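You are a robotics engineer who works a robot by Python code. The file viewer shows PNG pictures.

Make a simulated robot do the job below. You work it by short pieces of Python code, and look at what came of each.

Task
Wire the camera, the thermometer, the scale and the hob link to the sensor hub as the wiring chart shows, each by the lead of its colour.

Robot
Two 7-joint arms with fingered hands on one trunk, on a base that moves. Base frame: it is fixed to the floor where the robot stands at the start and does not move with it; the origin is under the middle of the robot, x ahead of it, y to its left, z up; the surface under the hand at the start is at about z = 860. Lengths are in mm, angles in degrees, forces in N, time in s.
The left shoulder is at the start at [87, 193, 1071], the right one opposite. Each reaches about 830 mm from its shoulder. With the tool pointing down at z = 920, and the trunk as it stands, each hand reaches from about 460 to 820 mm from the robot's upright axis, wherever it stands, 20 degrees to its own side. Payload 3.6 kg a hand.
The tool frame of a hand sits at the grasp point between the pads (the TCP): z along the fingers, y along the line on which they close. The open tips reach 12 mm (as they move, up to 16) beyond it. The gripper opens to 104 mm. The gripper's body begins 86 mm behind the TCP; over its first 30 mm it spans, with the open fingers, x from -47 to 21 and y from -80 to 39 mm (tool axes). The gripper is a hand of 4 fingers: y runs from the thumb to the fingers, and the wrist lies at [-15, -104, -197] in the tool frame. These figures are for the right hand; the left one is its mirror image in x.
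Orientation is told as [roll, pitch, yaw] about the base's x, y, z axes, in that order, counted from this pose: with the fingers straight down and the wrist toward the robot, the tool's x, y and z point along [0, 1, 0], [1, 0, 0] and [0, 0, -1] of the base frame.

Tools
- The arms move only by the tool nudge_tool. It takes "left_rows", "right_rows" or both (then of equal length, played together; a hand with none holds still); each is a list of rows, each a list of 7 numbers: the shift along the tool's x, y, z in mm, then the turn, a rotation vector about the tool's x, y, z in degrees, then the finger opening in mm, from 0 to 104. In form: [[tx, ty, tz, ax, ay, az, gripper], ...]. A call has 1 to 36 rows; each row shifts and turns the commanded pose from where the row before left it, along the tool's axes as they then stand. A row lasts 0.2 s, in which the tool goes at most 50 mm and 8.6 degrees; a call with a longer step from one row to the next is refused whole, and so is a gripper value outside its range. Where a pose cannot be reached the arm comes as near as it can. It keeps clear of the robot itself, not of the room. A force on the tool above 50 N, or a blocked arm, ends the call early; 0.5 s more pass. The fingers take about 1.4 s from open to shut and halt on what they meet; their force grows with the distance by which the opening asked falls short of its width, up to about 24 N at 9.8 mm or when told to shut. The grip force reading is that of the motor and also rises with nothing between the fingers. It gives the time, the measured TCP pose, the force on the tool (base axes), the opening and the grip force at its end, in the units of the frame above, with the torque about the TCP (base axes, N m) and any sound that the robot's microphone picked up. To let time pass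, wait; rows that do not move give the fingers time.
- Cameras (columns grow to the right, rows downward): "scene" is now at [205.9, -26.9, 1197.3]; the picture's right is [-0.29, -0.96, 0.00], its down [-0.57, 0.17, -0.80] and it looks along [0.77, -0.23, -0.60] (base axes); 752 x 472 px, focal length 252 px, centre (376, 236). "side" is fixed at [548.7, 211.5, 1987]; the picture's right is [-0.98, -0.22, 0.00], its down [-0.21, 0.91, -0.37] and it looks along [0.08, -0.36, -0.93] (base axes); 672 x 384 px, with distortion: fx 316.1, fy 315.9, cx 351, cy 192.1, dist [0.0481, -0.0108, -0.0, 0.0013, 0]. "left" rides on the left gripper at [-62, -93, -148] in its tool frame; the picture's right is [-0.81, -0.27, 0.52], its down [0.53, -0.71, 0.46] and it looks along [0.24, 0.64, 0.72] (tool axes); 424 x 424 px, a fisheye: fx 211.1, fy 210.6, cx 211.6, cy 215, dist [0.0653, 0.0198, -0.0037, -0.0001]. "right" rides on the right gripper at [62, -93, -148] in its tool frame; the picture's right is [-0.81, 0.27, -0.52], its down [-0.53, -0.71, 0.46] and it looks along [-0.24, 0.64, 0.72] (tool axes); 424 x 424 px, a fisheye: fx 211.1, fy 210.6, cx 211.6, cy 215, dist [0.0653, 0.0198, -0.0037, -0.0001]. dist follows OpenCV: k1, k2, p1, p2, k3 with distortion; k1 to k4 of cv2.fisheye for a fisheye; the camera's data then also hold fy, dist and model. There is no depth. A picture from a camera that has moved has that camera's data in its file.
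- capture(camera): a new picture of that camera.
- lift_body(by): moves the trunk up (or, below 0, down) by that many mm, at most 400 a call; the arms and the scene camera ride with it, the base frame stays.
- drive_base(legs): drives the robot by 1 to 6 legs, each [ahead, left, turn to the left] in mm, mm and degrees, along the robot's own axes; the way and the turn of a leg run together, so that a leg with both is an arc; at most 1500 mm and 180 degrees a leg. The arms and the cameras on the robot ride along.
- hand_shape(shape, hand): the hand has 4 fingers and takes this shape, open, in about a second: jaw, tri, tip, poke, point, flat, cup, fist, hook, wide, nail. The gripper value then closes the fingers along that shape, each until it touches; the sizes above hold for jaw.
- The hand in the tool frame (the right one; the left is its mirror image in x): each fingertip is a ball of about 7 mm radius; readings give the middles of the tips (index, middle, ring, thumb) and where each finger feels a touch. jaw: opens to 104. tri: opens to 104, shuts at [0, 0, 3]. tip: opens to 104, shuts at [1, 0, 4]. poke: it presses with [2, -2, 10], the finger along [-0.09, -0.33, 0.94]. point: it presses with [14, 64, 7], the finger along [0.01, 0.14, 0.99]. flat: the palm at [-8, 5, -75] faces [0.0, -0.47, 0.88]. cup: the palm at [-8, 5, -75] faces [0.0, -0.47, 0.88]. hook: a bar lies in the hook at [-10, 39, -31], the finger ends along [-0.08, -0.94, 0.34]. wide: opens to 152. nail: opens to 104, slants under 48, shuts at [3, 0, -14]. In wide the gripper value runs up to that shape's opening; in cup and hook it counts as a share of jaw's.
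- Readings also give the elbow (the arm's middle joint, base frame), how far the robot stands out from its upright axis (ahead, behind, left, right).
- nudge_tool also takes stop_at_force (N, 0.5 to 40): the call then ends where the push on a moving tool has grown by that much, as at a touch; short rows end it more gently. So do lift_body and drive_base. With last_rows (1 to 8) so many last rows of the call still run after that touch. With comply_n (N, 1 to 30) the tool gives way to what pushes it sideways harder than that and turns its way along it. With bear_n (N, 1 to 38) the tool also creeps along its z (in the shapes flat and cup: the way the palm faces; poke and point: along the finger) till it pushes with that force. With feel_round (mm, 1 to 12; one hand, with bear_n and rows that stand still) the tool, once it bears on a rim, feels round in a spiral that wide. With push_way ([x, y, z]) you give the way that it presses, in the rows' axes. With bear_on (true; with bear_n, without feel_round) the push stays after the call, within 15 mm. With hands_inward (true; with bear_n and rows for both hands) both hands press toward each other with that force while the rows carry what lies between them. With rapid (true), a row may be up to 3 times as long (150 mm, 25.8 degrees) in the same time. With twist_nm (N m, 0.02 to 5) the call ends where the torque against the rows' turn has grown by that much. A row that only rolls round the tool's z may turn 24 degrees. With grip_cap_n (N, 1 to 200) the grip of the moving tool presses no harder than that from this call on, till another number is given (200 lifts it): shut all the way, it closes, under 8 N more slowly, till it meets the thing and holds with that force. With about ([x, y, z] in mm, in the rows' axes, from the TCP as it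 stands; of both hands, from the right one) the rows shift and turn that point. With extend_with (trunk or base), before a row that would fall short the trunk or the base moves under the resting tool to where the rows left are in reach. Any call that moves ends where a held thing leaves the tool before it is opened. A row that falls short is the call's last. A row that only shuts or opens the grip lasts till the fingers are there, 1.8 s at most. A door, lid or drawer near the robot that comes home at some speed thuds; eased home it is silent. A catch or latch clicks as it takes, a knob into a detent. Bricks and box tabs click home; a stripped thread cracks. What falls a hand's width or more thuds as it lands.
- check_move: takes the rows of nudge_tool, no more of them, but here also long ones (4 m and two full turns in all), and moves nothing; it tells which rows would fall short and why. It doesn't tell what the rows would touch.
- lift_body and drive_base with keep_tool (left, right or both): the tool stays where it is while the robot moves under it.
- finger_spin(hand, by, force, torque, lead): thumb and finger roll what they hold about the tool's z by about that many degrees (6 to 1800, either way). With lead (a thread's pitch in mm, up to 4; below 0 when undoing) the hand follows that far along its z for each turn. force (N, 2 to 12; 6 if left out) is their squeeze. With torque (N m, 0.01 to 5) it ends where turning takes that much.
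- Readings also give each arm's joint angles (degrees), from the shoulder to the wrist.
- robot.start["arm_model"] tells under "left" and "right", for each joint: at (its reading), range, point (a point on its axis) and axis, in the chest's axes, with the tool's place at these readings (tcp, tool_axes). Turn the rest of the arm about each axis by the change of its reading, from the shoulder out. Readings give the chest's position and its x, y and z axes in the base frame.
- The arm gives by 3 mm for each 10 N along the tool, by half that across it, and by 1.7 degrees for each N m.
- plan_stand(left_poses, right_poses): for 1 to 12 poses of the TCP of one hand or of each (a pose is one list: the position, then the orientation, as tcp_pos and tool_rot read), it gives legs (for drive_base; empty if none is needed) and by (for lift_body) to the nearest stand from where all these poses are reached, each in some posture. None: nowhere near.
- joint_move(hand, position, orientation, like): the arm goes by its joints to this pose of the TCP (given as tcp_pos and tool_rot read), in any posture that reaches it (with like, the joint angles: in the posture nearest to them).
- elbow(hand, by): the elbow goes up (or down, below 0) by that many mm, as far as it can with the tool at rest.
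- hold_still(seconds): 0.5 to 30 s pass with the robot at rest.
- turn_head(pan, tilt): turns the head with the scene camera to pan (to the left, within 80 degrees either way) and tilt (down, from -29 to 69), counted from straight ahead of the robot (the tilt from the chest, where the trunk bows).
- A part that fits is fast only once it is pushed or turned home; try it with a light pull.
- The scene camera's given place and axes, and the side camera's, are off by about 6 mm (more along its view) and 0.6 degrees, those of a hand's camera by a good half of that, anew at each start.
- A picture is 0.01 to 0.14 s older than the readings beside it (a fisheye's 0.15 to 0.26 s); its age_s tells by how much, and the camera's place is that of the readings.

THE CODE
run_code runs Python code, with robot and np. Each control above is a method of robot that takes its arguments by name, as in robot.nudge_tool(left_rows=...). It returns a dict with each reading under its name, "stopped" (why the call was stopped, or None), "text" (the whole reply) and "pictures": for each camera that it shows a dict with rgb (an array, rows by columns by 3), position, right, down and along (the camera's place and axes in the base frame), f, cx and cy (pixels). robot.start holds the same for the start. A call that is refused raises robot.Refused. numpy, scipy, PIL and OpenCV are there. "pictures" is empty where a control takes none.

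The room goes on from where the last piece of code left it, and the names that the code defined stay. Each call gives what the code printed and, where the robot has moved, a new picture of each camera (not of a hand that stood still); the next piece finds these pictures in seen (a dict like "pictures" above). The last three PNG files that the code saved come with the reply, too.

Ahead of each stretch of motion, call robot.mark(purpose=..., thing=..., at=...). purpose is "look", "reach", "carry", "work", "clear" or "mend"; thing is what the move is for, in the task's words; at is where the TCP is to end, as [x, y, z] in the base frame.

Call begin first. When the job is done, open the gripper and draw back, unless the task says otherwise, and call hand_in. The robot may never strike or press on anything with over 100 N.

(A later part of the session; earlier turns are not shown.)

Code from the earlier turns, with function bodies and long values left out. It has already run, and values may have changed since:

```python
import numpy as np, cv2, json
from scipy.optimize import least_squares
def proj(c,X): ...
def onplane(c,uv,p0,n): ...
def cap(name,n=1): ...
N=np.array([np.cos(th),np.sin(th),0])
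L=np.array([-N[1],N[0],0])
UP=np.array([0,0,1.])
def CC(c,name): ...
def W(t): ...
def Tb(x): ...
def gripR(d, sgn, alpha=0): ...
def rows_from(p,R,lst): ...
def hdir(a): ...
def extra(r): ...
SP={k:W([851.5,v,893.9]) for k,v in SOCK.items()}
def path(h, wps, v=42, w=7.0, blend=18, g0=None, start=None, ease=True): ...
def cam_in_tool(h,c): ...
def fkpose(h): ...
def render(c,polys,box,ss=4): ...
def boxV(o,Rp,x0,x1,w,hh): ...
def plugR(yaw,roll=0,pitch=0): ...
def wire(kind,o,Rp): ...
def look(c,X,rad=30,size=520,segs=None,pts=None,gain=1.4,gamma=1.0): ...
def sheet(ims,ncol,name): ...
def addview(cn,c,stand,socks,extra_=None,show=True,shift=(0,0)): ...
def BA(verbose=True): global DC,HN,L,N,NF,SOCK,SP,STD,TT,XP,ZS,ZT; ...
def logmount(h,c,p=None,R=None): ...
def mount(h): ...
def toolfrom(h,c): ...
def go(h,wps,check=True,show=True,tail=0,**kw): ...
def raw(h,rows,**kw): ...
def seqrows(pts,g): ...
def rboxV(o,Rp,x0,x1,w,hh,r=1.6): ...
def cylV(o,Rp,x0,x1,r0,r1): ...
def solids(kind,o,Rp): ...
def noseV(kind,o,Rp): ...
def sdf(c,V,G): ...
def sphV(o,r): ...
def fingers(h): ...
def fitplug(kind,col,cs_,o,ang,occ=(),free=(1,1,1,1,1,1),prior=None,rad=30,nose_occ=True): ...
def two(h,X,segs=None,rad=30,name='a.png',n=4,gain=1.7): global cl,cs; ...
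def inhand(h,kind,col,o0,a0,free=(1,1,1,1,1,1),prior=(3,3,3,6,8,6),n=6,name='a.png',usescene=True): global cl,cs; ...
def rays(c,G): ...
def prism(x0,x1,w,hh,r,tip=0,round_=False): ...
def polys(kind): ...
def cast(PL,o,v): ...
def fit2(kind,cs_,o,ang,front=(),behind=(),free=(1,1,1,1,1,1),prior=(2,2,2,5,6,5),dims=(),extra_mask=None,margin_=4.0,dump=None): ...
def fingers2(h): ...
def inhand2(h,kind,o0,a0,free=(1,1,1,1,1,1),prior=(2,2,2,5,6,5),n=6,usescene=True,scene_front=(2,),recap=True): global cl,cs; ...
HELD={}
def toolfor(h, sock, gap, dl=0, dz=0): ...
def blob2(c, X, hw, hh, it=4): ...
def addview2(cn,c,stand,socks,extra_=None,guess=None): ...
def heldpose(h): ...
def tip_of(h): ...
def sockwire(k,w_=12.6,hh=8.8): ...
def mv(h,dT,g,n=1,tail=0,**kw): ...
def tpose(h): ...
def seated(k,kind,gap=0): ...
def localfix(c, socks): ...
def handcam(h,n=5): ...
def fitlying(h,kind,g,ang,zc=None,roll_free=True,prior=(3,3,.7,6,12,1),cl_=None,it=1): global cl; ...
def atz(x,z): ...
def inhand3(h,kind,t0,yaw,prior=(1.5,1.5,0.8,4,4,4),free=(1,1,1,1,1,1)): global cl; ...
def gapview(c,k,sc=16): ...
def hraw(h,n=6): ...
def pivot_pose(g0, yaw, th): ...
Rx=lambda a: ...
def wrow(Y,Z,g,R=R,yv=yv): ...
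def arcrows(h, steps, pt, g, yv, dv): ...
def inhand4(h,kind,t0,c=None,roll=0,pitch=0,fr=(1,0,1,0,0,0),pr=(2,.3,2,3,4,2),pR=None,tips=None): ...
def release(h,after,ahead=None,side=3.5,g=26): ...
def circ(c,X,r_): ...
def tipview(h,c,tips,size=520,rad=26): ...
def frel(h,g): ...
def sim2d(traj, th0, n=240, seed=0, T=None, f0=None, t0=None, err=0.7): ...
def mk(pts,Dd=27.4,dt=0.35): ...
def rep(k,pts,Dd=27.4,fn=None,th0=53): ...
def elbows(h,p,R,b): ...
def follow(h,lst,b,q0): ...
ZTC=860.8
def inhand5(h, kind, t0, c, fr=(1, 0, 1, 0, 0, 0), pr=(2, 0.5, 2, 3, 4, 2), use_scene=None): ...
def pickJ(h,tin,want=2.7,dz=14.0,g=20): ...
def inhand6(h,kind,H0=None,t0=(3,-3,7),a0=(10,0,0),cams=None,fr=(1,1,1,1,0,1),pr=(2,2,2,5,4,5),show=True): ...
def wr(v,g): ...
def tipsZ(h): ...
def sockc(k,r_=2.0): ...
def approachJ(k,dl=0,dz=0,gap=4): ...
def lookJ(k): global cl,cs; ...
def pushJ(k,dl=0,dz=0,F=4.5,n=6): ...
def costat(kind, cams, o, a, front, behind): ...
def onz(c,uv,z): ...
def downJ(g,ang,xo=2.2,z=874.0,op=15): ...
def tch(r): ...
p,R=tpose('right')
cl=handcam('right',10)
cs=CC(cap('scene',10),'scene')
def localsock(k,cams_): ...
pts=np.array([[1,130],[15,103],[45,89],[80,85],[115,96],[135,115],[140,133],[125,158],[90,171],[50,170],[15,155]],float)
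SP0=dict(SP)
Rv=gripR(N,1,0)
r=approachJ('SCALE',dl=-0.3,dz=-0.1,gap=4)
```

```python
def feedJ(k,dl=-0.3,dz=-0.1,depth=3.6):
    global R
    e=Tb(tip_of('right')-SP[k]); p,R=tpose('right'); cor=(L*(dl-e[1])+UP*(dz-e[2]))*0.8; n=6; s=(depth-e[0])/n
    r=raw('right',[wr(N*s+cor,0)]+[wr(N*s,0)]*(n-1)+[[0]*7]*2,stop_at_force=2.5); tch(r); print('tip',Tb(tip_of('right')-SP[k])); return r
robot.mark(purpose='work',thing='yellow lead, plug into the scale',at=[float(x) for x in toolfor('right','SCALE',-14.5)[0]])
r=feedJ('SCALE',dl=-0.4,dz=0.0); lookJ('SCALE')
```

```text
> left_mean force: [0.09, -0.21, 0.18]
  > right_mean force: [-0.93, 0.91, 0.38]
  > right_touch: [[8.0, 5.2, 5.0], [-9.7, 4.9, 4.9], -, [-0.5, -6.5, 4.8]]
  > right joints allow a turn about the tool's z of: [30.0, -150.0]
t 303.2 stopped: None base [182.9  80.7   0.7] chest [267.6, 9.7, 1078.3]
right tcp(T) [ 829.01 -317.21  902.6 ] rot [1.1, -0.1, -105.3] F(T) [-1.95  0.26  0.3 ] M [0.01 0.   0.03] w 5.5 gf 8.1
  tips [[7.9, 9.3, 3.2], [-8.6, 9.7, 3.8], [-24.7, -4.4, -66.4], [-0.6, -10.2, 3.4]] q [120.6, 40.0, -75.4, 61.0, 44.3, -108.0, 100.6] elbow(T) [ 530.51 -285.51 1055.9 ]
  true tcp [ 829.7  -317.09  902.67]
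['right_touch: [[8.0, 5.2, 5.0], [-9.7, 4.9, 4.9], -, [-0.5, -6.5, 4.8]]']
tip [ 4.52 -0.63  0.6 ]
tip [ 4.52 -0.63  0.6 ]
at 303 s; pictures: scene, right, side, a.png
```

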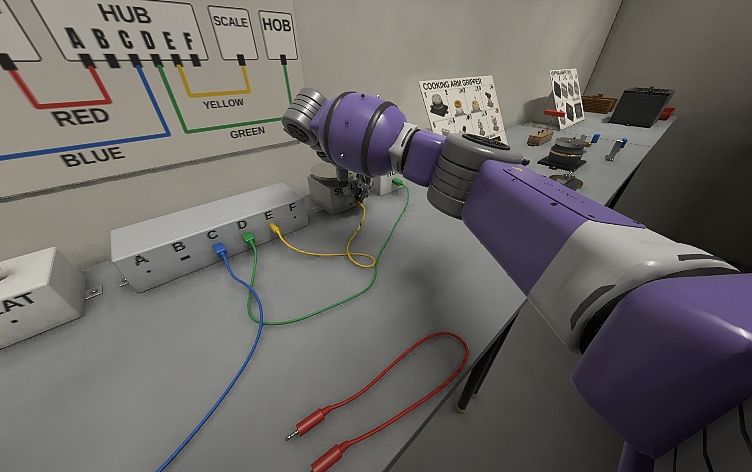

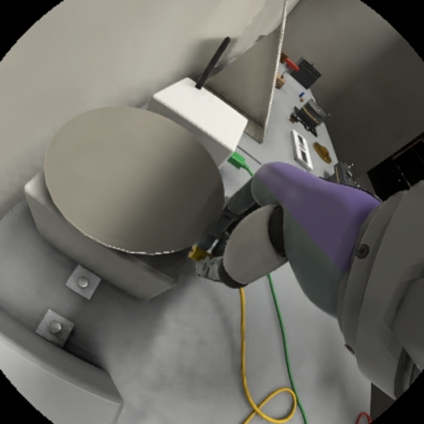

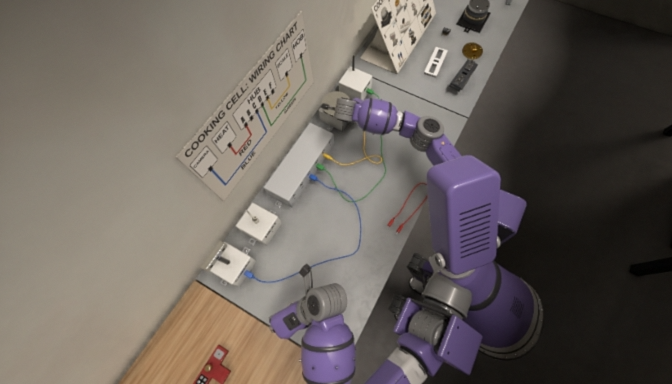

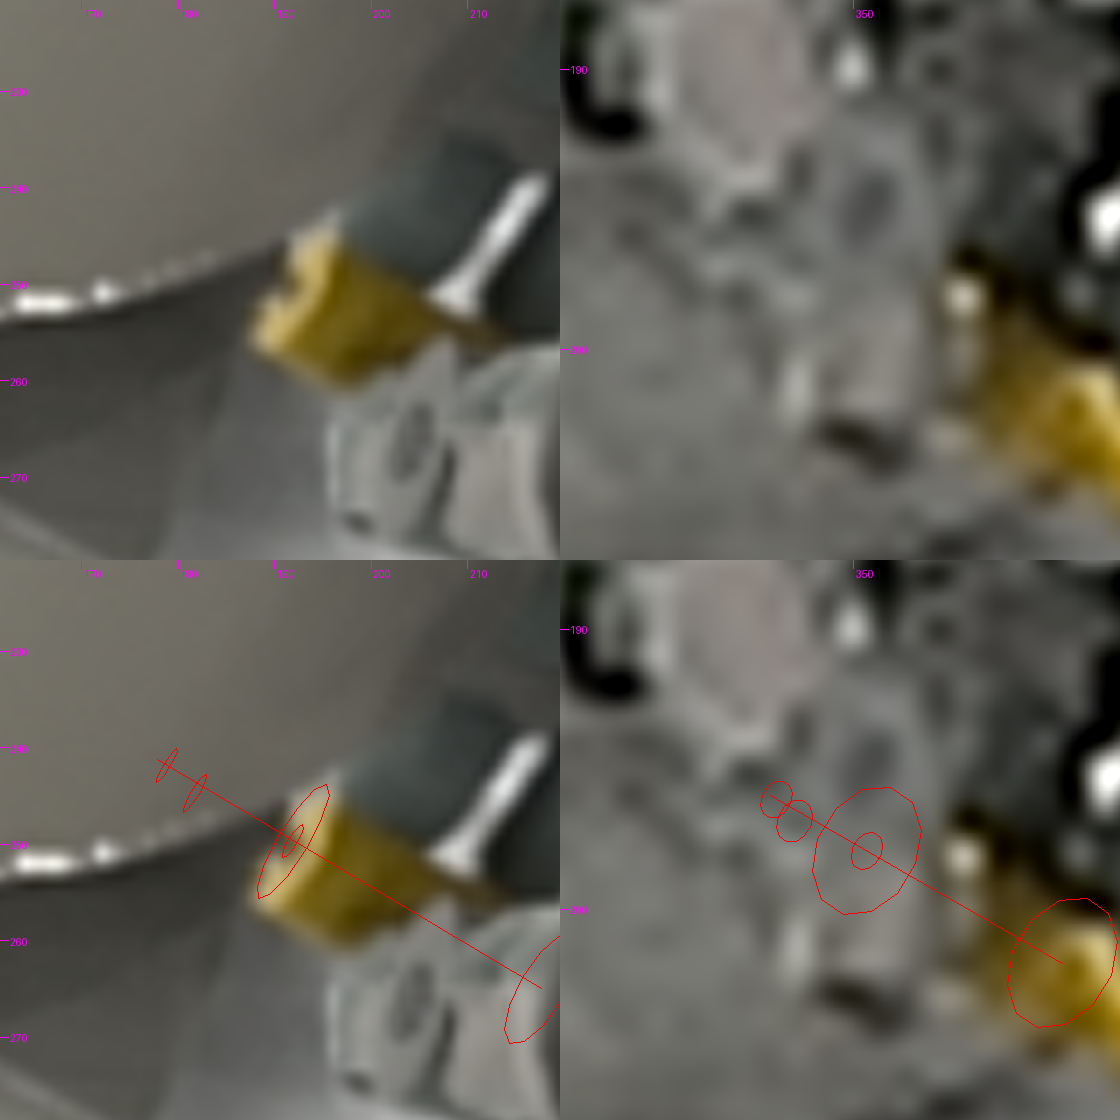

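```python
p,R=tpose('right')
r=raw('right',[wr(-UP*0.8+L*0.5,0)]+[[0]*7]*2,grip_cap_n=200); tch(r); lookJ('SCALE')
```

```text
> left_mean force: [-0.29, -0.09, -0.07]
  > right_mean force: [-0.54, -0.42, 0.16]
  > right joints allow a turn about the tool's z of: [30.0, -150.0]
  > stopped in row 3 (right hand): the held thing left the tool; the commanded pose is now the measured one
t 304.4 stopped: stopped in row 3 (right hand): the held thing left the tool; the commanded pose is now the measured one base [182.9  80.7   0.7] chest [267.8, 9.6, 1078.3]
right tcp(T) [ 830.37 -315.46  900.5 ] rot [1.1, -0.1, -105.3] F(T) [-0.46  0.49  0.2 ] M [-0.   -0.02  0.  ] w 0.0 gf 24.2
  tips [[9.3, 4.1, 4.2], [-9.0, 4.4, 4.1], [-25.0, -6.5, -55.9], [0.0, -3.3, 1.6]] q [120.5, 39.8, -75.4, 60.9, 44.3, -107.9, 100.7] elbow(T) [ 530.97 -283.5  1054.6 ]
  true tcp [ 830.64 -315.71  900.94]
[]
tip [ 5.46  0.73 -1.12]
at 304 s; pictures: scene, right, side, a.png
```

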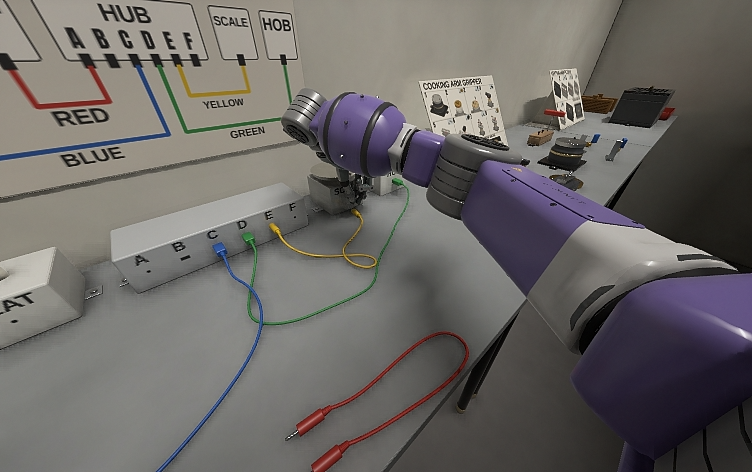

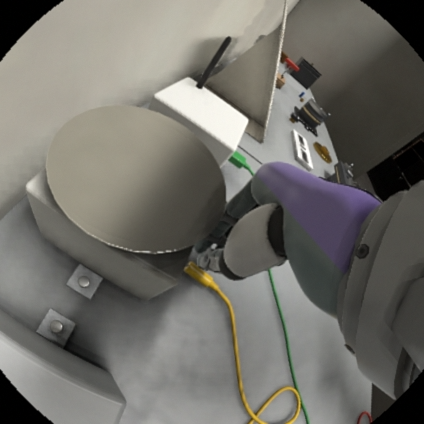

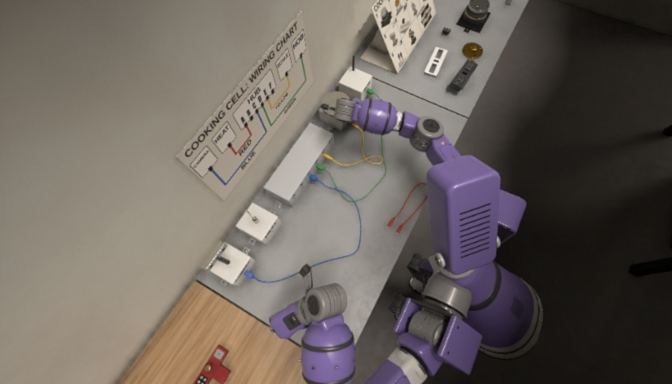

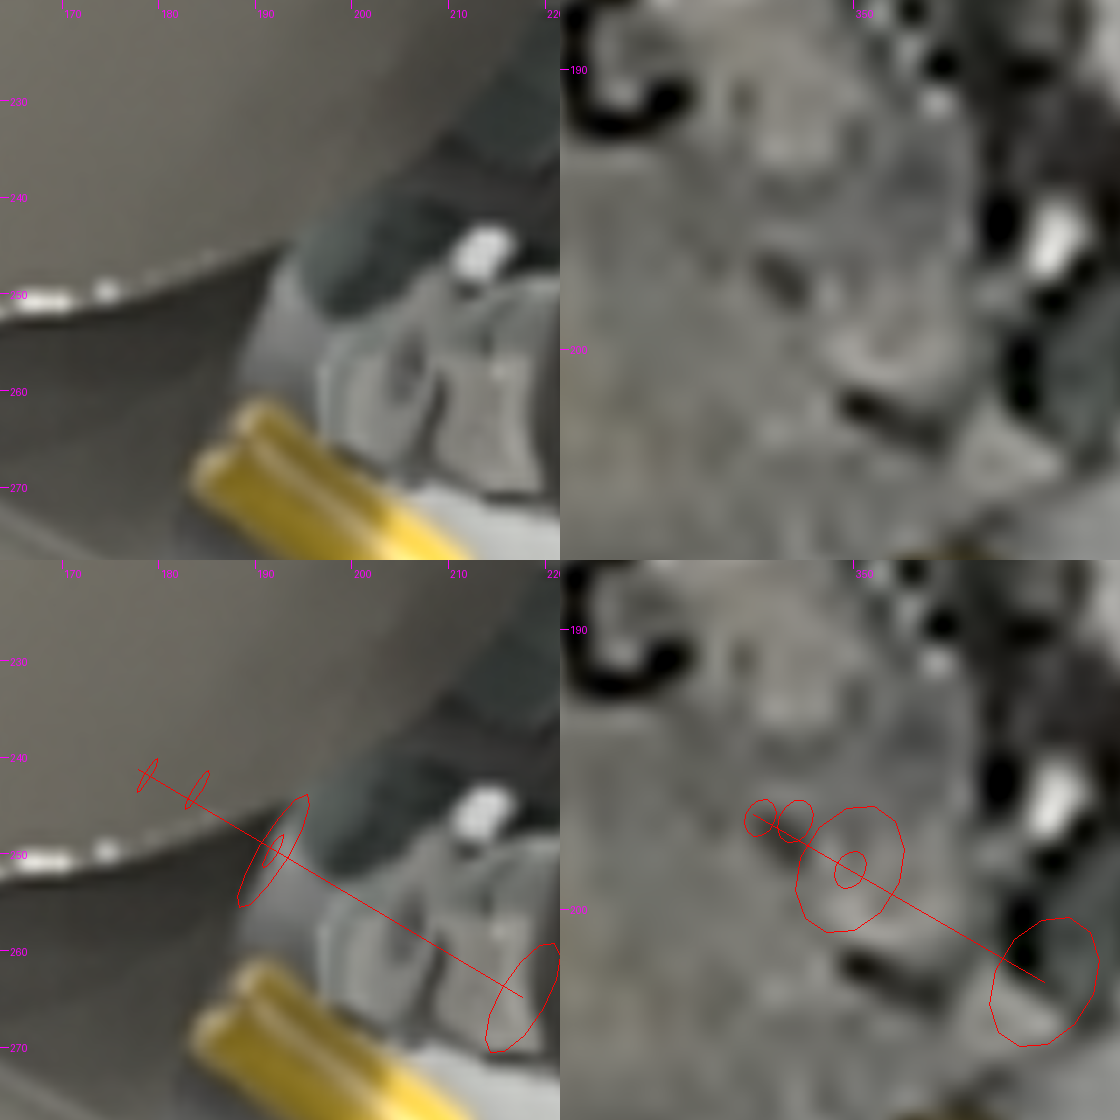

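```python
cl=handcam('right',10); cs=CC(cap('scene',10),'scene')
a_=onz(cl,[187,265],ZTC+6); b_=onz(cl,[210,282],ZTC+6); print(Tb(a_),Tb(b_))
g=(a_+b_)/2; d=Tb(a_-b_); ang=[np.degrees(np.arctan2(d[1],d[0])),0,0]; F=fingers2('right')
for i in range(2): g,ang,cst,_=fit2('J',[cl],g,ang,front=[F],behind=[[]],free=(1,1,0,1,0,0),prior=(5,5,1,10,1,1),dump='b.png')
print(Tb(g),ang,cst,'tip',Tb(g+plugR(*ang)[:,0]*28.5))
sheet([look(c,g,size=500,rad=45,gain=1.5,gamma=0.8,segs=sg) for sg in (None,wire('J',g,plugR(*ang))) for c in (cl,cs)],2,'a.png')
pts=np.array([[46,170],[55,130],[85,109],[130,107],[180,122],[215,160],[225,195],[215,222],[190,246],[150,253],[100,243],[62,210]],float)
for z in (945,950,955,960):
    P=np.array([Tb(onz(cl,u,z)) for u in pts]); A=np.c_[2*P[:,:2],np.ones(len(P))]; k=np.linalg.lstsq(A,(P[:,:2]**2).sum(1),rcond=None)[0]; print(z,k[:2].round(1),np.sqrt(k[2]+k[0]**2+k[1]**2).round(1))
```

```text
[ 836.24 -313.69  866.8 ] [ 807.  -309.6  866.8]
[ 822.4  -311.12  866.8 ] [-9.14  0.    0.  ] 150.20462186244754 tip [ 850.53 -315.64  866.8 ]
945 [ 913.7 -324.1] 64.2
950 [ 912.5 -319.2] 61.2
955 [ 911.2 -314.3] 58.1
960 [ 910.  -309.5] 55.1
at 304 s; pictures: b.png, a.png
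```

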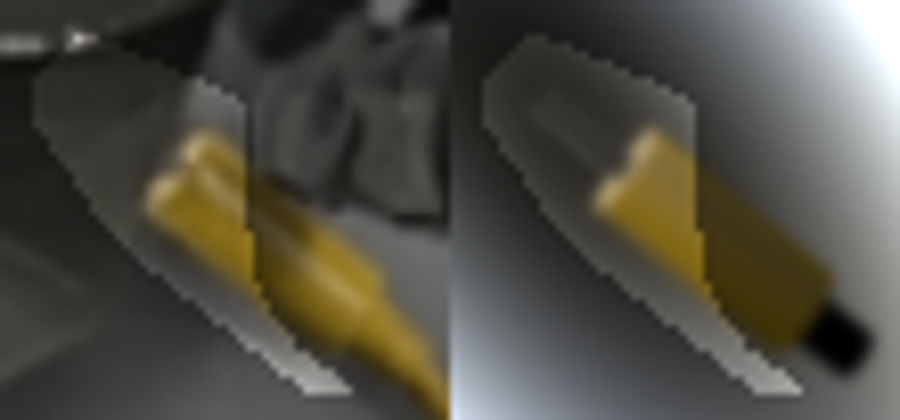

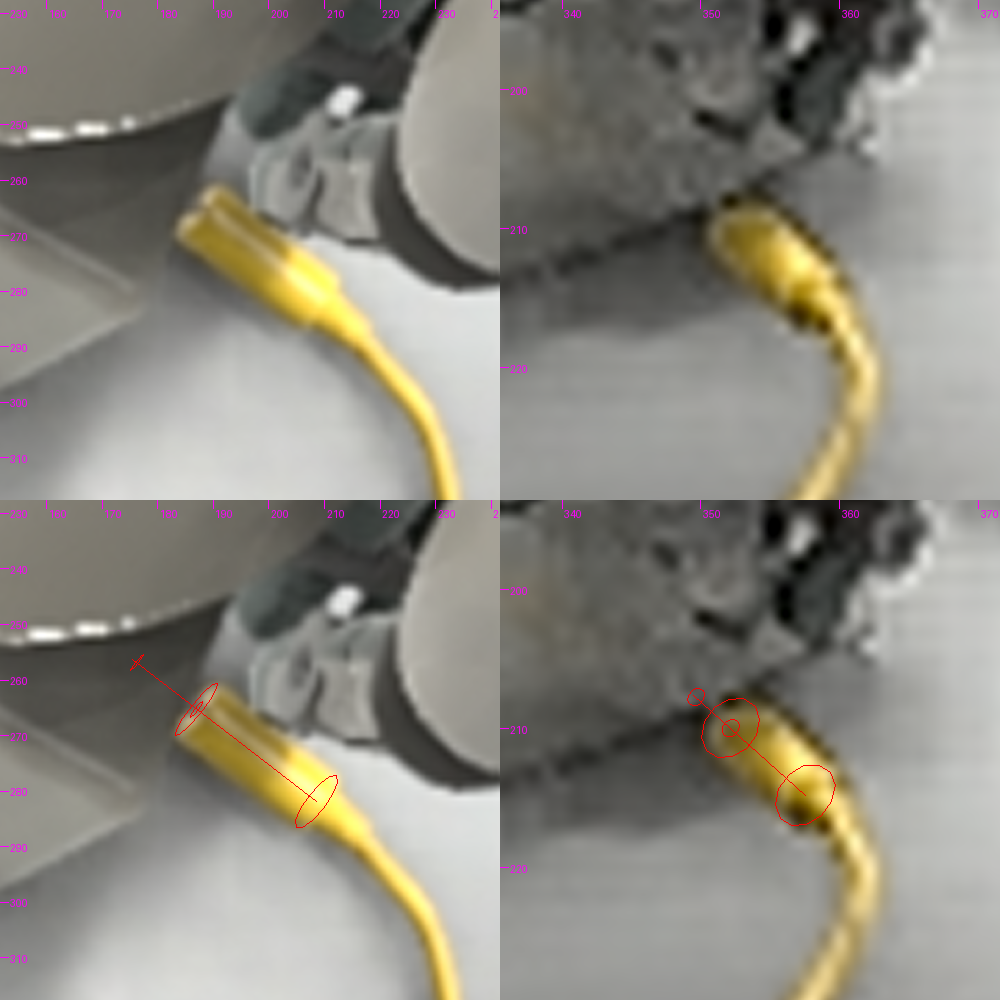

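```python
def downJ(g,ang,xo=1.0,z=874.0,op=15,pre=(),rx=3.0):
    Rk=gripR(hdir(ang[0]),1,0)@Rx(rx); pk=g-Rk@np.array([xo,-0.5,z-866.8])
    r=go('right',[(pk+UP*a,Rk,op) for a in pre]+[(pk,Rk,op)],v=14,blend=5,tail=0,stop_at_force=None) if False else go('right',[(pk+UP*a,Rk,op) for a in pre]+[(pk,Rk,op)],v=10,blend=5)
    if r is None: return
    p,R=tpose('right'); e=pk-p; e[2]=0
    r=raw('right',[[float(x) for x in R.T@e]+[0,0,0,op]]+[[0,0,0,0,0,0,op]]*3,bear_n=8,push_way=[float(x) for x in R.T@-UP])
    tch(r); return r
robot.mark(purpose='mend',thing='yellow lead, second plug on the table',at=[float(x) for x in atz(g,872)])
r=downJ(g,ang,pre=(17,))
g3,ang3=fitlying('right','J',g,ang,it=2); tipsZ('right')
sheet([look(cl,g3,size=500,rad=35,gain=1.6,gamma=0.8,segs=sg) for sg in (None,wire('J',g3,plugR(*ang3)))],2,'a.png')
```

```text
> right joints allow a turn about the tool's z of: [20.0, -160.0]
t 305.8 stopped: None base [182.9  80.7   0.7] chest [267.8, 9.6, 1078.3]
right tcp(T) [ 820.97 -312.18  872.9 ] rot [-0.1, 3.1, -115.4] F(T) [ 0.46  0.55 -0.7 ] M [0.01 0.   0.03] w 14.9 gf 0.0
  tips [[8.3, 15.3, 4.5], [-8.6, 13.7, 4.4], [-25.0, -6.5, -55.9], [0.6, -14.7, 3.6]] q [117.7, 37.1, -72.9, 54.9, 45.6, -110.5, 107.5] elbow(T) [ 537.85 -273.97 1044.  ]
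  true tcp [ 821.87 -312.15  873.33] err [ 0.6  -0.33 -0.63] rot err [0.11 0.08 0.12]
  > left_mean force: [0.25, 0.18, 0.03]
  > right_mean force: [0.43, -1.64, 6.86]
  > right_touch: [[6.5, 15.1, 11.4], [-13.2, 12.2, 12.4], -, -]
  > right joints allow a turn about the tool's z of: [20.0, -160.0]
t 306.7 stopped: None base [182.9  80.7   0.7] chest [267.4, 10.0, 1078.4]
right tcp(T) [ 821.94 -312.31  872.4 ] rot [0.3, 2.8, -115.5] F(T) [ 0.82 -1.01  8.1 ] M [-0.14 -0.03  0.01] w 15.3 gf 0.0
  tips [[8.1, 13.9, 4.1], [-8.6, 13.7, 4.4], [-25.0, -6.5, -55.9], [0.6, -14.7, 3.6]] q [117.3, 37.3, -72.7, 55.4, 45.2, -110.3, 108.1] elbow(T) [ 539.66 -273.02 1040.1 ]
  true tcp [ 821.63 -312.33  872.71]
['right_touch: [[6.5, 15.1, 11.4], [-13.2, 12.2, 12.4], -, -]']
plug [ 821.85 -311.63  866.8 ] [-4.72  0.    0.  ] 1228 in tool [ 0.07 -0.44  5.93]
tips [[827.5, -327.1, 868.0], [811.0, -324.3, 867.6], [824.6, -297.8, 869.8]]
at 307 s; pictures: scene, right, side, a.png
```

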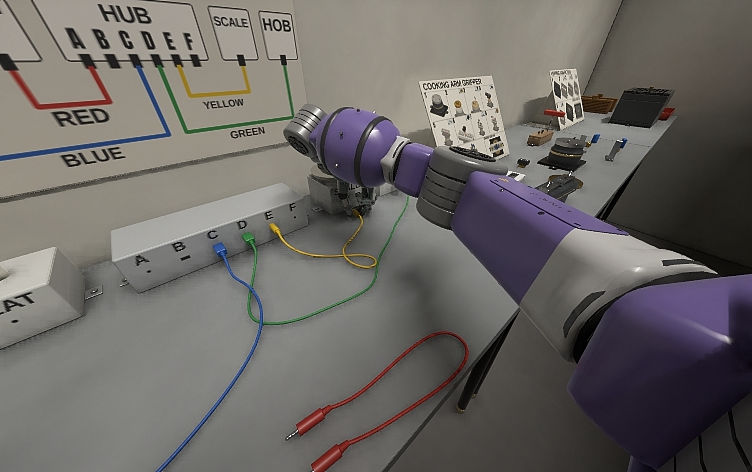

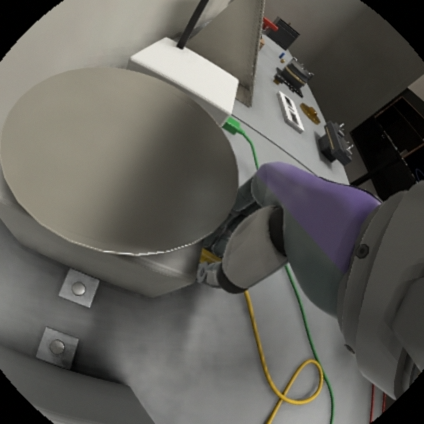

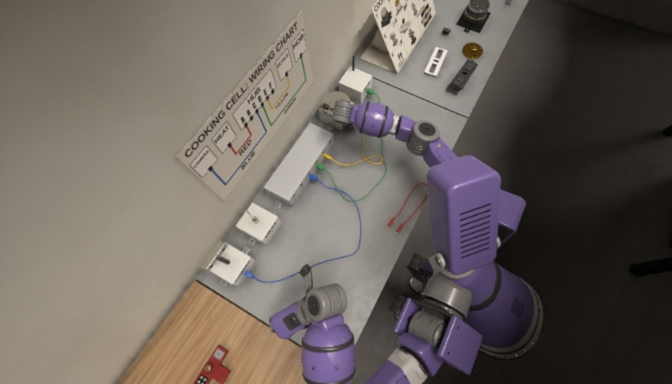

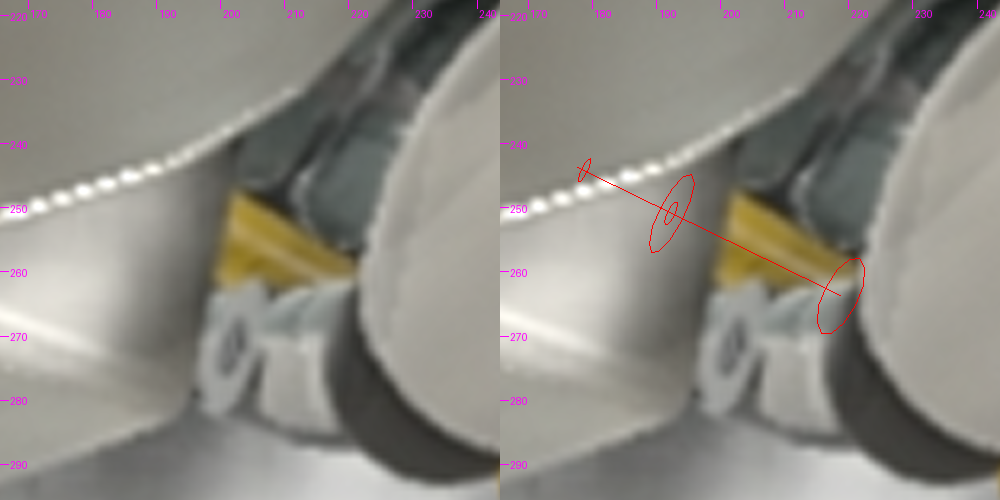

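```python
p,R=tpose('right'); dn=[float(x) for x in R.T@-UP]
r=raw('right',[[0]*7]*2,bear_n=8,push_way=dn,grip_cap_n=8); tch(r)
p,R=tpose('right'); pt=W([812,-316,903]); Rt=gripR(N,1,1)
rows=rows_from(p-UP*3,R,[(p+UP*2,R,0),(p+UP*9-N*2,R,0)])+path('right',[(pt,Rt,0)],start=(p+UP*9-N*2,R),g0=0,v=8,w=3)+[[0]*7]
r=raw('right',rows); tch(r)
cl=handcam('right',8); cs=CC(cap('scene',8),'scene')
H=inhand6('right','J',t0=(0.5,-0.7,6.3),a0=(-1,0,-1),cams=[cl,cs])
```

```text
> left_mean force: [0.14, 0.04, 0.05]
  > right_mean force: [-0.51, -2.19, 7.85]
  > right_touch: [[6.0, 10.5, 8.0], [-10.8, 6.6, 6.5], -, [0.5, -5.3, 3.7]]
  > right joints allow a turn about the tool's z of: [20.0, -160.0]
t 307.8 stopped: None base [182.9  80.7   0.7] chest [267.2, 10.0, 1078.4]
right tcp(T) [ 821.6  -312.93  872.5 ] rot [0.2, 2.8, -115.5] F(T) [-0.45 -0.97  6.2 ] M [-0.05  0.03  0.02] w 8.1 gf 8.3
  tips [[9.0, 11.7, 4.2], [-8.5, 10.7, 3.6], [-25.0, -6.0, -58.7], [-0.3, -9.4, 2.5]] q [117.4, 37.3, -72.7, 55.3, 45.2, -110.3, 107.9] elbow(T) [ 539.66 -273.02 1040.1 ]
  true tcp [ 821.36 -312.92  872.32]
['right_touch: [[6.0, 10.5, 8.0], [-10.8, 6.6, 6.5], -, [0.5, -5.3, 3.7]]']
  > right_touch: [[9.2, 6.9, 6.4], [-8.8, 6.1, 5.6], -, [0.1, -5.2, 3.3]]
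  > right joints allow a turn about the tool's z of: [30.0, -160.0]
t 309.6 stopped: None base [182.9  80.7   0.7] chest [267.8, 9.6, 1078.3]
right tcp(T) [ 811.63 -315.87  902.2 ] rot [0.7, 0.0, -106.6] F(T) [-1.17  0.07 -0.1 ] M [ 0.01  0.03 -0.01] w 8.3 gf 8.2
  tips [[9.0, 10.7, 4.0], [-7.8, 11.1, 4.0], [-25.0, -4.3, -66.1], [0.7, -11.0, 2.8]] q [118.8, 42.7, -72.9, 66.9, 44.1, -111.9, 103.0] elbow(T) [ 521.06 -296.95 1050.8 ]
  true tcp [ 811.68 -315.88  902.39]
['right_touch: [[9.2, 6.9, 6.4], [-8.8, 6.1, 5.6], -, [0.1, -5.2, 3.3]]']
in tool [0.41 0.25 7.05] yaw,roll,pitch [-1.3  0.   0.7] cost 230 tip [28.9   0.89  6.73]
at 310 s; pictures: scene, right, side, b.png, a.png
```

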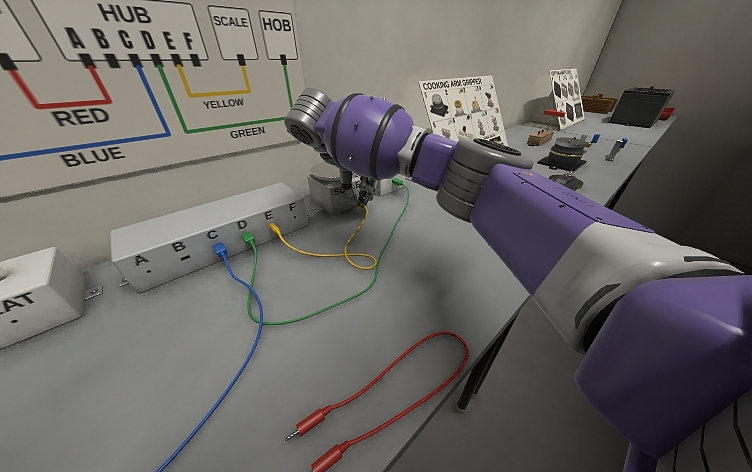

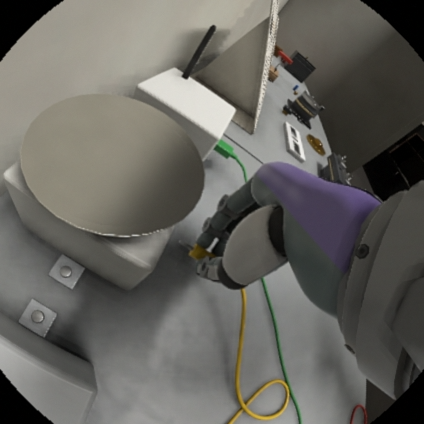

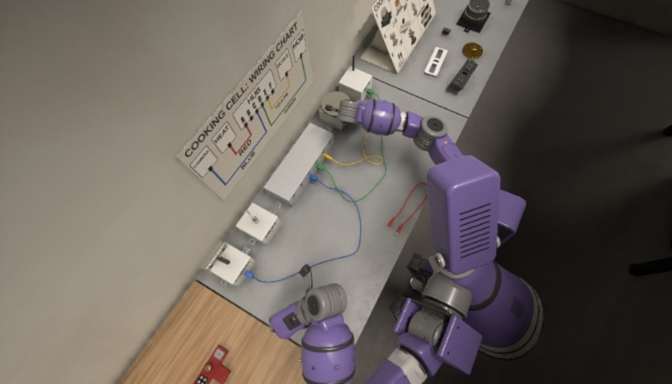

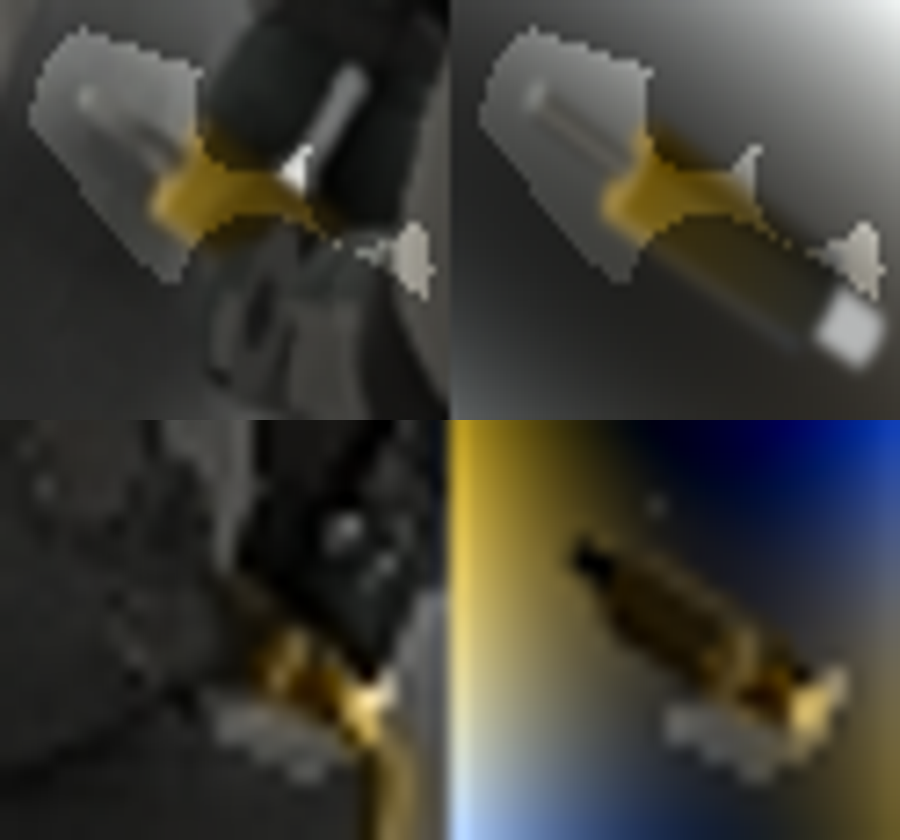

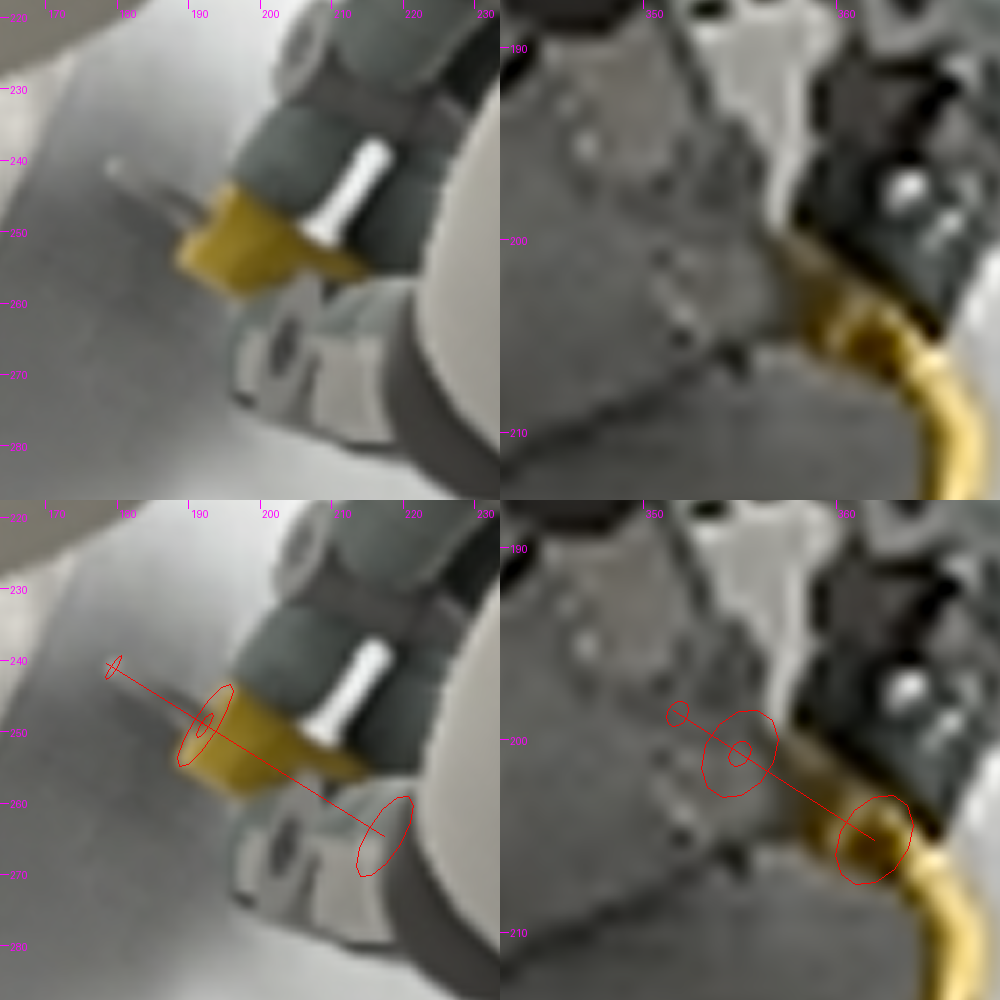

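```python
HELD['right']=(np.array([0.5,0.0,6.7]),Rv.T@plugR(-1.7,0,-0.1),'J'); print(HELD['right'][0]+HELD['right'][1][:,0]*28.5)
robot.mark(purpose='work',thing='yellow lead, plug into the scale',at=[float(x) for x in toolfor('right','SCALE',-14.5)[0]])
p2,R2=toolfor('right','SCALE',4.5,dl=-0.1,dz=0.1)
r=go('right',[(p2,R2,0)],v=5,tail=0); print('tip',Tb(tip_of('right')-SP['SCALE']))
r=feedJ('SCALE',dl=-0.1,dz=0.0,depth=4.2); lookJ('SCALE')
```

```text
[28.99  0.85  6.75]
  > right_touch: [[9.2, 5.3, 6.8], [-7.7, 6.3, 4.7], -, [0.5, -5.2, 4.6]]
  > right joints allow a turn about the tool's z of: [30.0, -150.0]
t 310.8 stopped: None base [182.9  80.7   0.7] chest [267.8, 9.6, 1078.3]
right tcp(T) [ 821.3  -316.15  902.9 ] rot [0.3, 0.4, -104.7] F(T) [-0.72  0.31 -0.9 ] M [-0.   -0.02  0.  ] w 8.3 gf 8.2
  tips [[9.0, 10.7, 4.0], [-7.8, 11.1, 4.0], [-25.0, -4.3, -66.1], [0.7, -11.0, 2.8]] q [119.3, 41.2, -73.0, 63.8, 43.7, -110.0, 100.0] elbow(T) [ 526.47 -288.79 1053.3 ]
  true tcp [ 821.17 -315.67  902.39] err [ 0.3   0.29 -0.09] rot err [ 0.36 -0.16  0.02]
tip [-4.18  0.24  0.1 ]
  > left_mean force: [-0.19, 0.06, -0.07]
  > right_mean force: [-0.45, 0.15, -0.04]
  > right_touch: [[8.7, 6.1, 5.7], [-8.5, 4.9, 4.7], -, [-0.8, -6.0, 3.9]]
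  > right joints allow a turn about the tool's z of: [30.0, -140.0]
t 312.6 stopped: None base [182.9  80.7   0.7] chest [267.7, 9.6, 1078.3]
right tcp(T) [ 828.89 -315.37  902.4 ] rot [0.3, 0.4, -104.7] F(T) [ 0.43 -0.39  0.8 ] M [-0.    0.01 -0.01] w 7.7 gf 8.0
  tips [[9.0, 10.7, 4.0], [-7.8, 11.1, 4.0], [-25.0, -4.3, -66.1], [-1.2, -10.1, 3.2]] q [119.7, 39.5, -73.2, 60.4, 43.0, -108.7, 98.8] elbow(T) [ 532.8  -281.61 1056.5 ]
  true tcp [ 828.88 -314.99  902.52]
['right_touch: [[8.7, 6.1, 5.7], [-8.5, 4.9, 4.7], -, [-0.8, -6.0, 3.9]]']
tip [3.53 0.91 0.24]
tip [3.53 0.91 0.24]
at 313 s; pictures: scene, right, side, a.png
```

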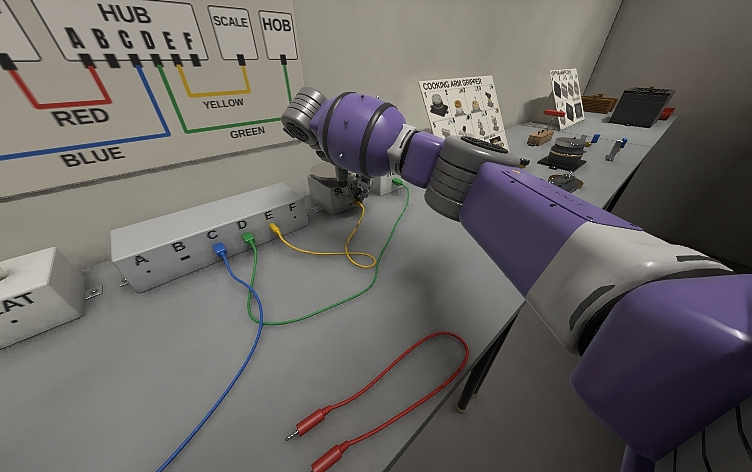

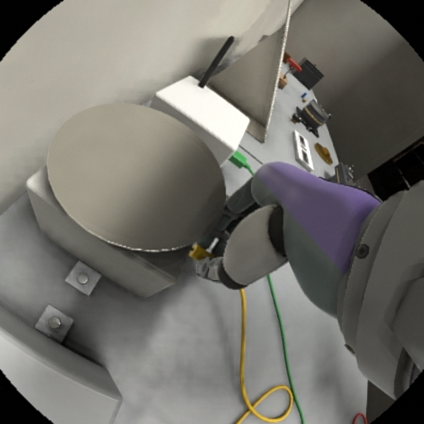

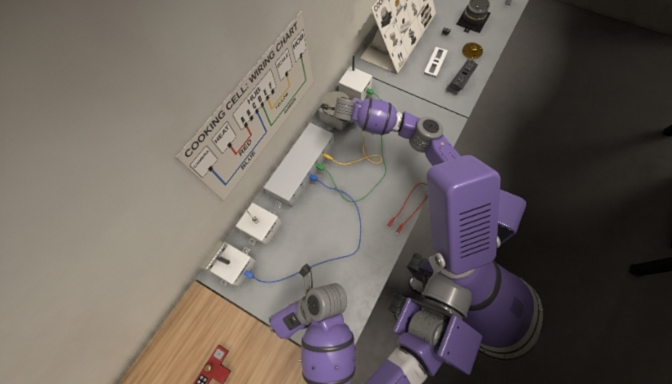

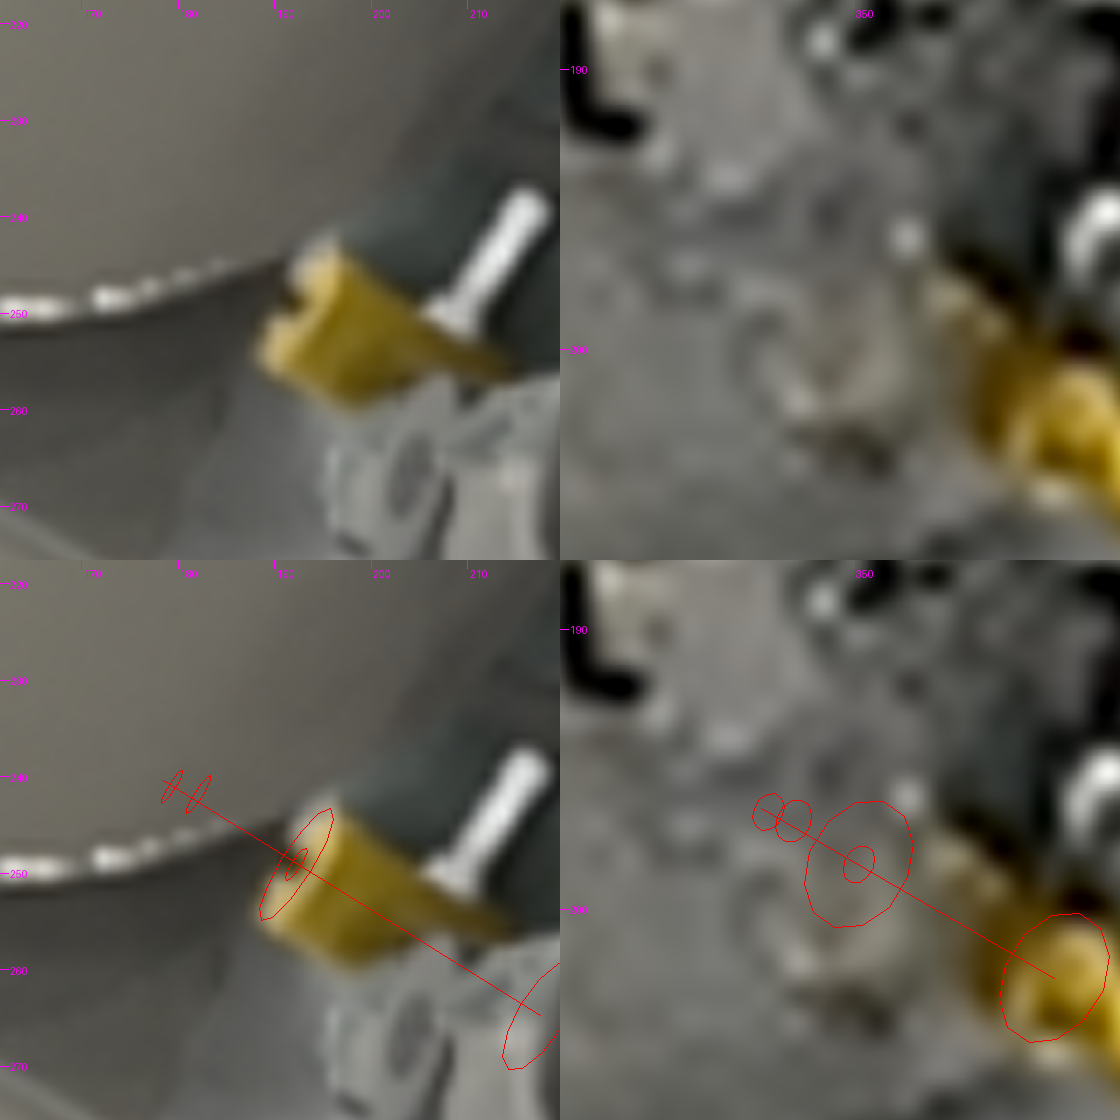

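```python
p,R=tpose('right')
r=raw('right',[wr(-L*0.4,0)]+[[0]*7]*4,bear_n=2.6,push_way=[float(x) for x in R.T@N]); tch(r); lookJ('SCALE')
```

```text
> left_mean force: [0.23, -0.22, -0.09]
  > right_mean force: [-1.01, 0.28, 0.01]
  > right_touch: [[8.7, 6.0, 4.9], [-8.5, 5.5, 4.1], -, [0.0, -6.0, 4.5]]
  > right joints allow a turn about the tool's z of: [20.0, -140.0]
t 313.9 stopped: None base [182.9  80.7   0.7] chest [267.7, 9.6, 1078.3]
right tcp(T) [ 832.04 -315.8   902.5 ] rot [0.3, 0.4, -104.6] F(T) [-1.06  0.42  0.1 ] M [0.   0.   0.02] w 7.7 gf 8.6
  tips [[9.0, 10.7, 4.0], [-7.5, 9.6, 3.6], [-25.0, -4.3, -66.1], [-0.1, -10.5, 2.3]] q [119.7, 39.3, -73.2, 59.9, 42.9, -108.5, 98.6] elbow(T) [ 531.5  -281.78 1053.4 ]
  true tcp [ 831.29 -315.63  902.8 ]
['right_touch: [[8.7, 6.0, 4.9], [-8.5, 5.5, 4.1], -, [0.0, -6.0, 4.5]]']
tip [5.94 0.32 0.53]
at 314 s; pictures: scene, side, a.png
```

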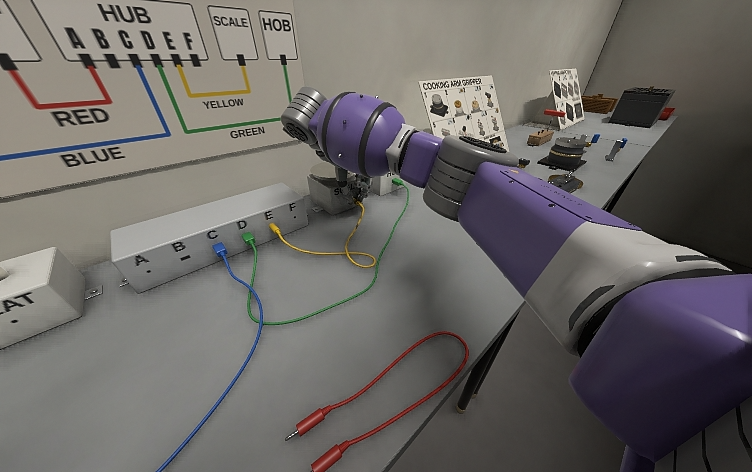

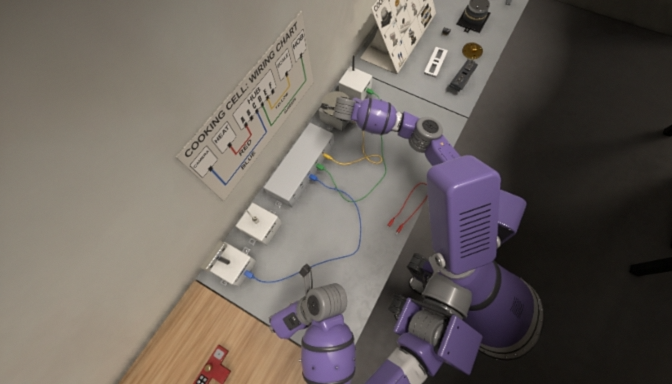

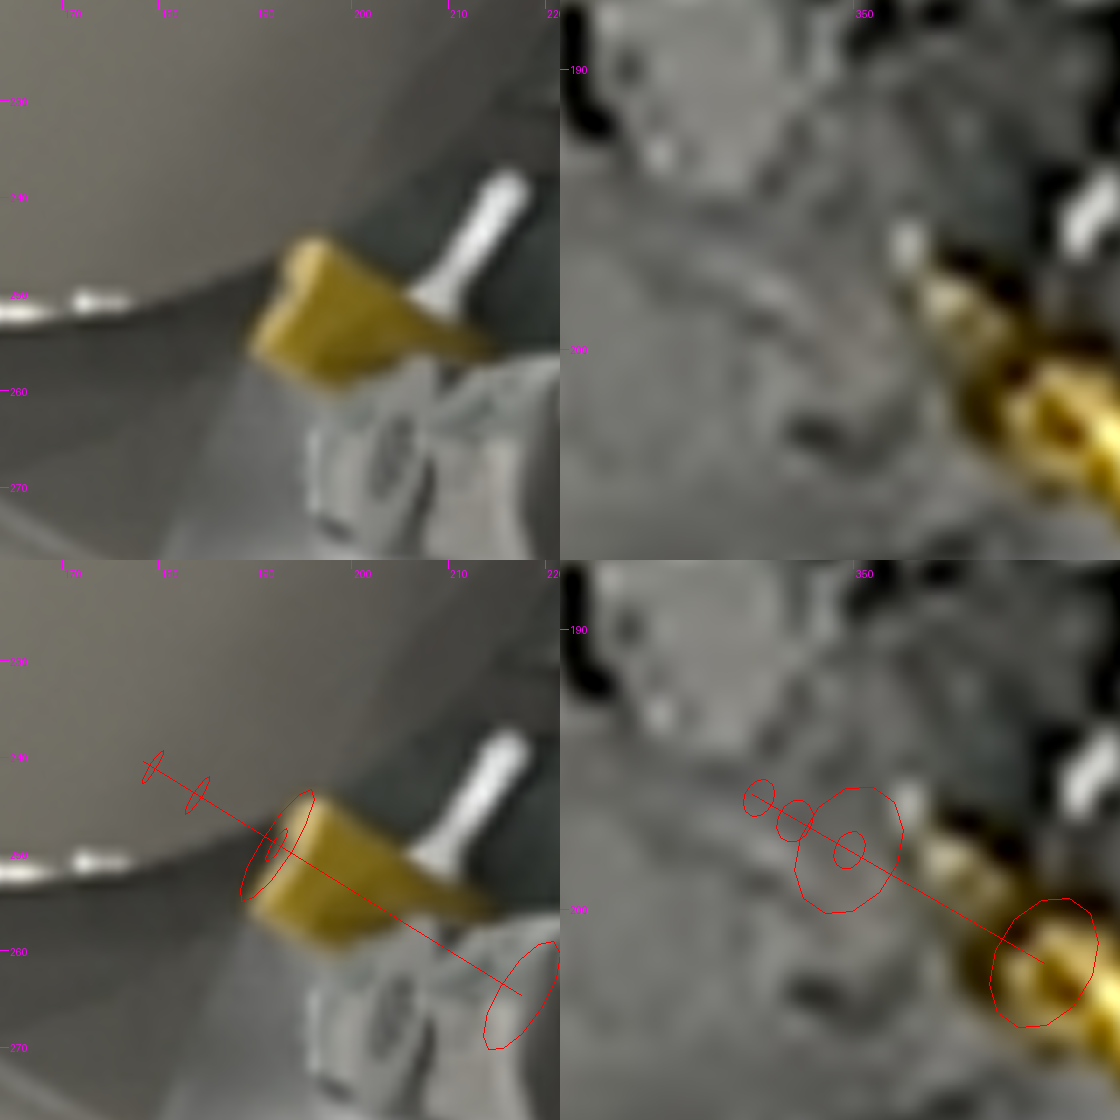

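```python
p,R=tpose('right')
r=raw('right',[wr(-UP*0.4,0)]+[[0]*7]*3,bear_n=3.0,push_way=[float(x) for x in R.T@N]); tch(r); lookJ('SCALE')
```

```text
> left_mean force: [0.06, 0.18, 0.12]
  > right_mean force: [-2.07, 0.38, 0.02]
  > right_touch: [[8.9, 6.1, 4.8], [-8.0, 5.3, 4.7], -, [-1.5, -6.1, 5.3]]
  > right joints allow a turn about the tool's z of: [20.0, -140.0]
t 314.8 stopped: None base [182.8  80.7   0.7] chest [267.5, 9.6, 1078.3]
right tcp(T) [ 829.59 -316.    901.5 ] rot [0.2, 0.4, -104.7] F(T) [-2.   -0.28  1.2 ] M [-0.    0.04  0.01] w 7.7 gf 8.6
  tips [[9.0, 10.7, 4.0], [-7.5, 9.6, 3.6], [-25.0, -4.3, -66.1], [-0.5, -11.7, 3.7]] q [119.8, 39.0, -73.2, 59.4, 42.9, -108.4, 98.4] elbow(T) [ 532.13 -280.03 1056.8 ]
  true tcp [ 830.58 -315.64  901.55]
['right_touch: [[8.9, 6.1, 4.8], [-8.0, 5.3, 4.7], -, [-1.5, -6.1, 5.3]]']
tip [ 5.22  0.27 -0.77]
at 315 s; pictures: scene, side, a.png
```

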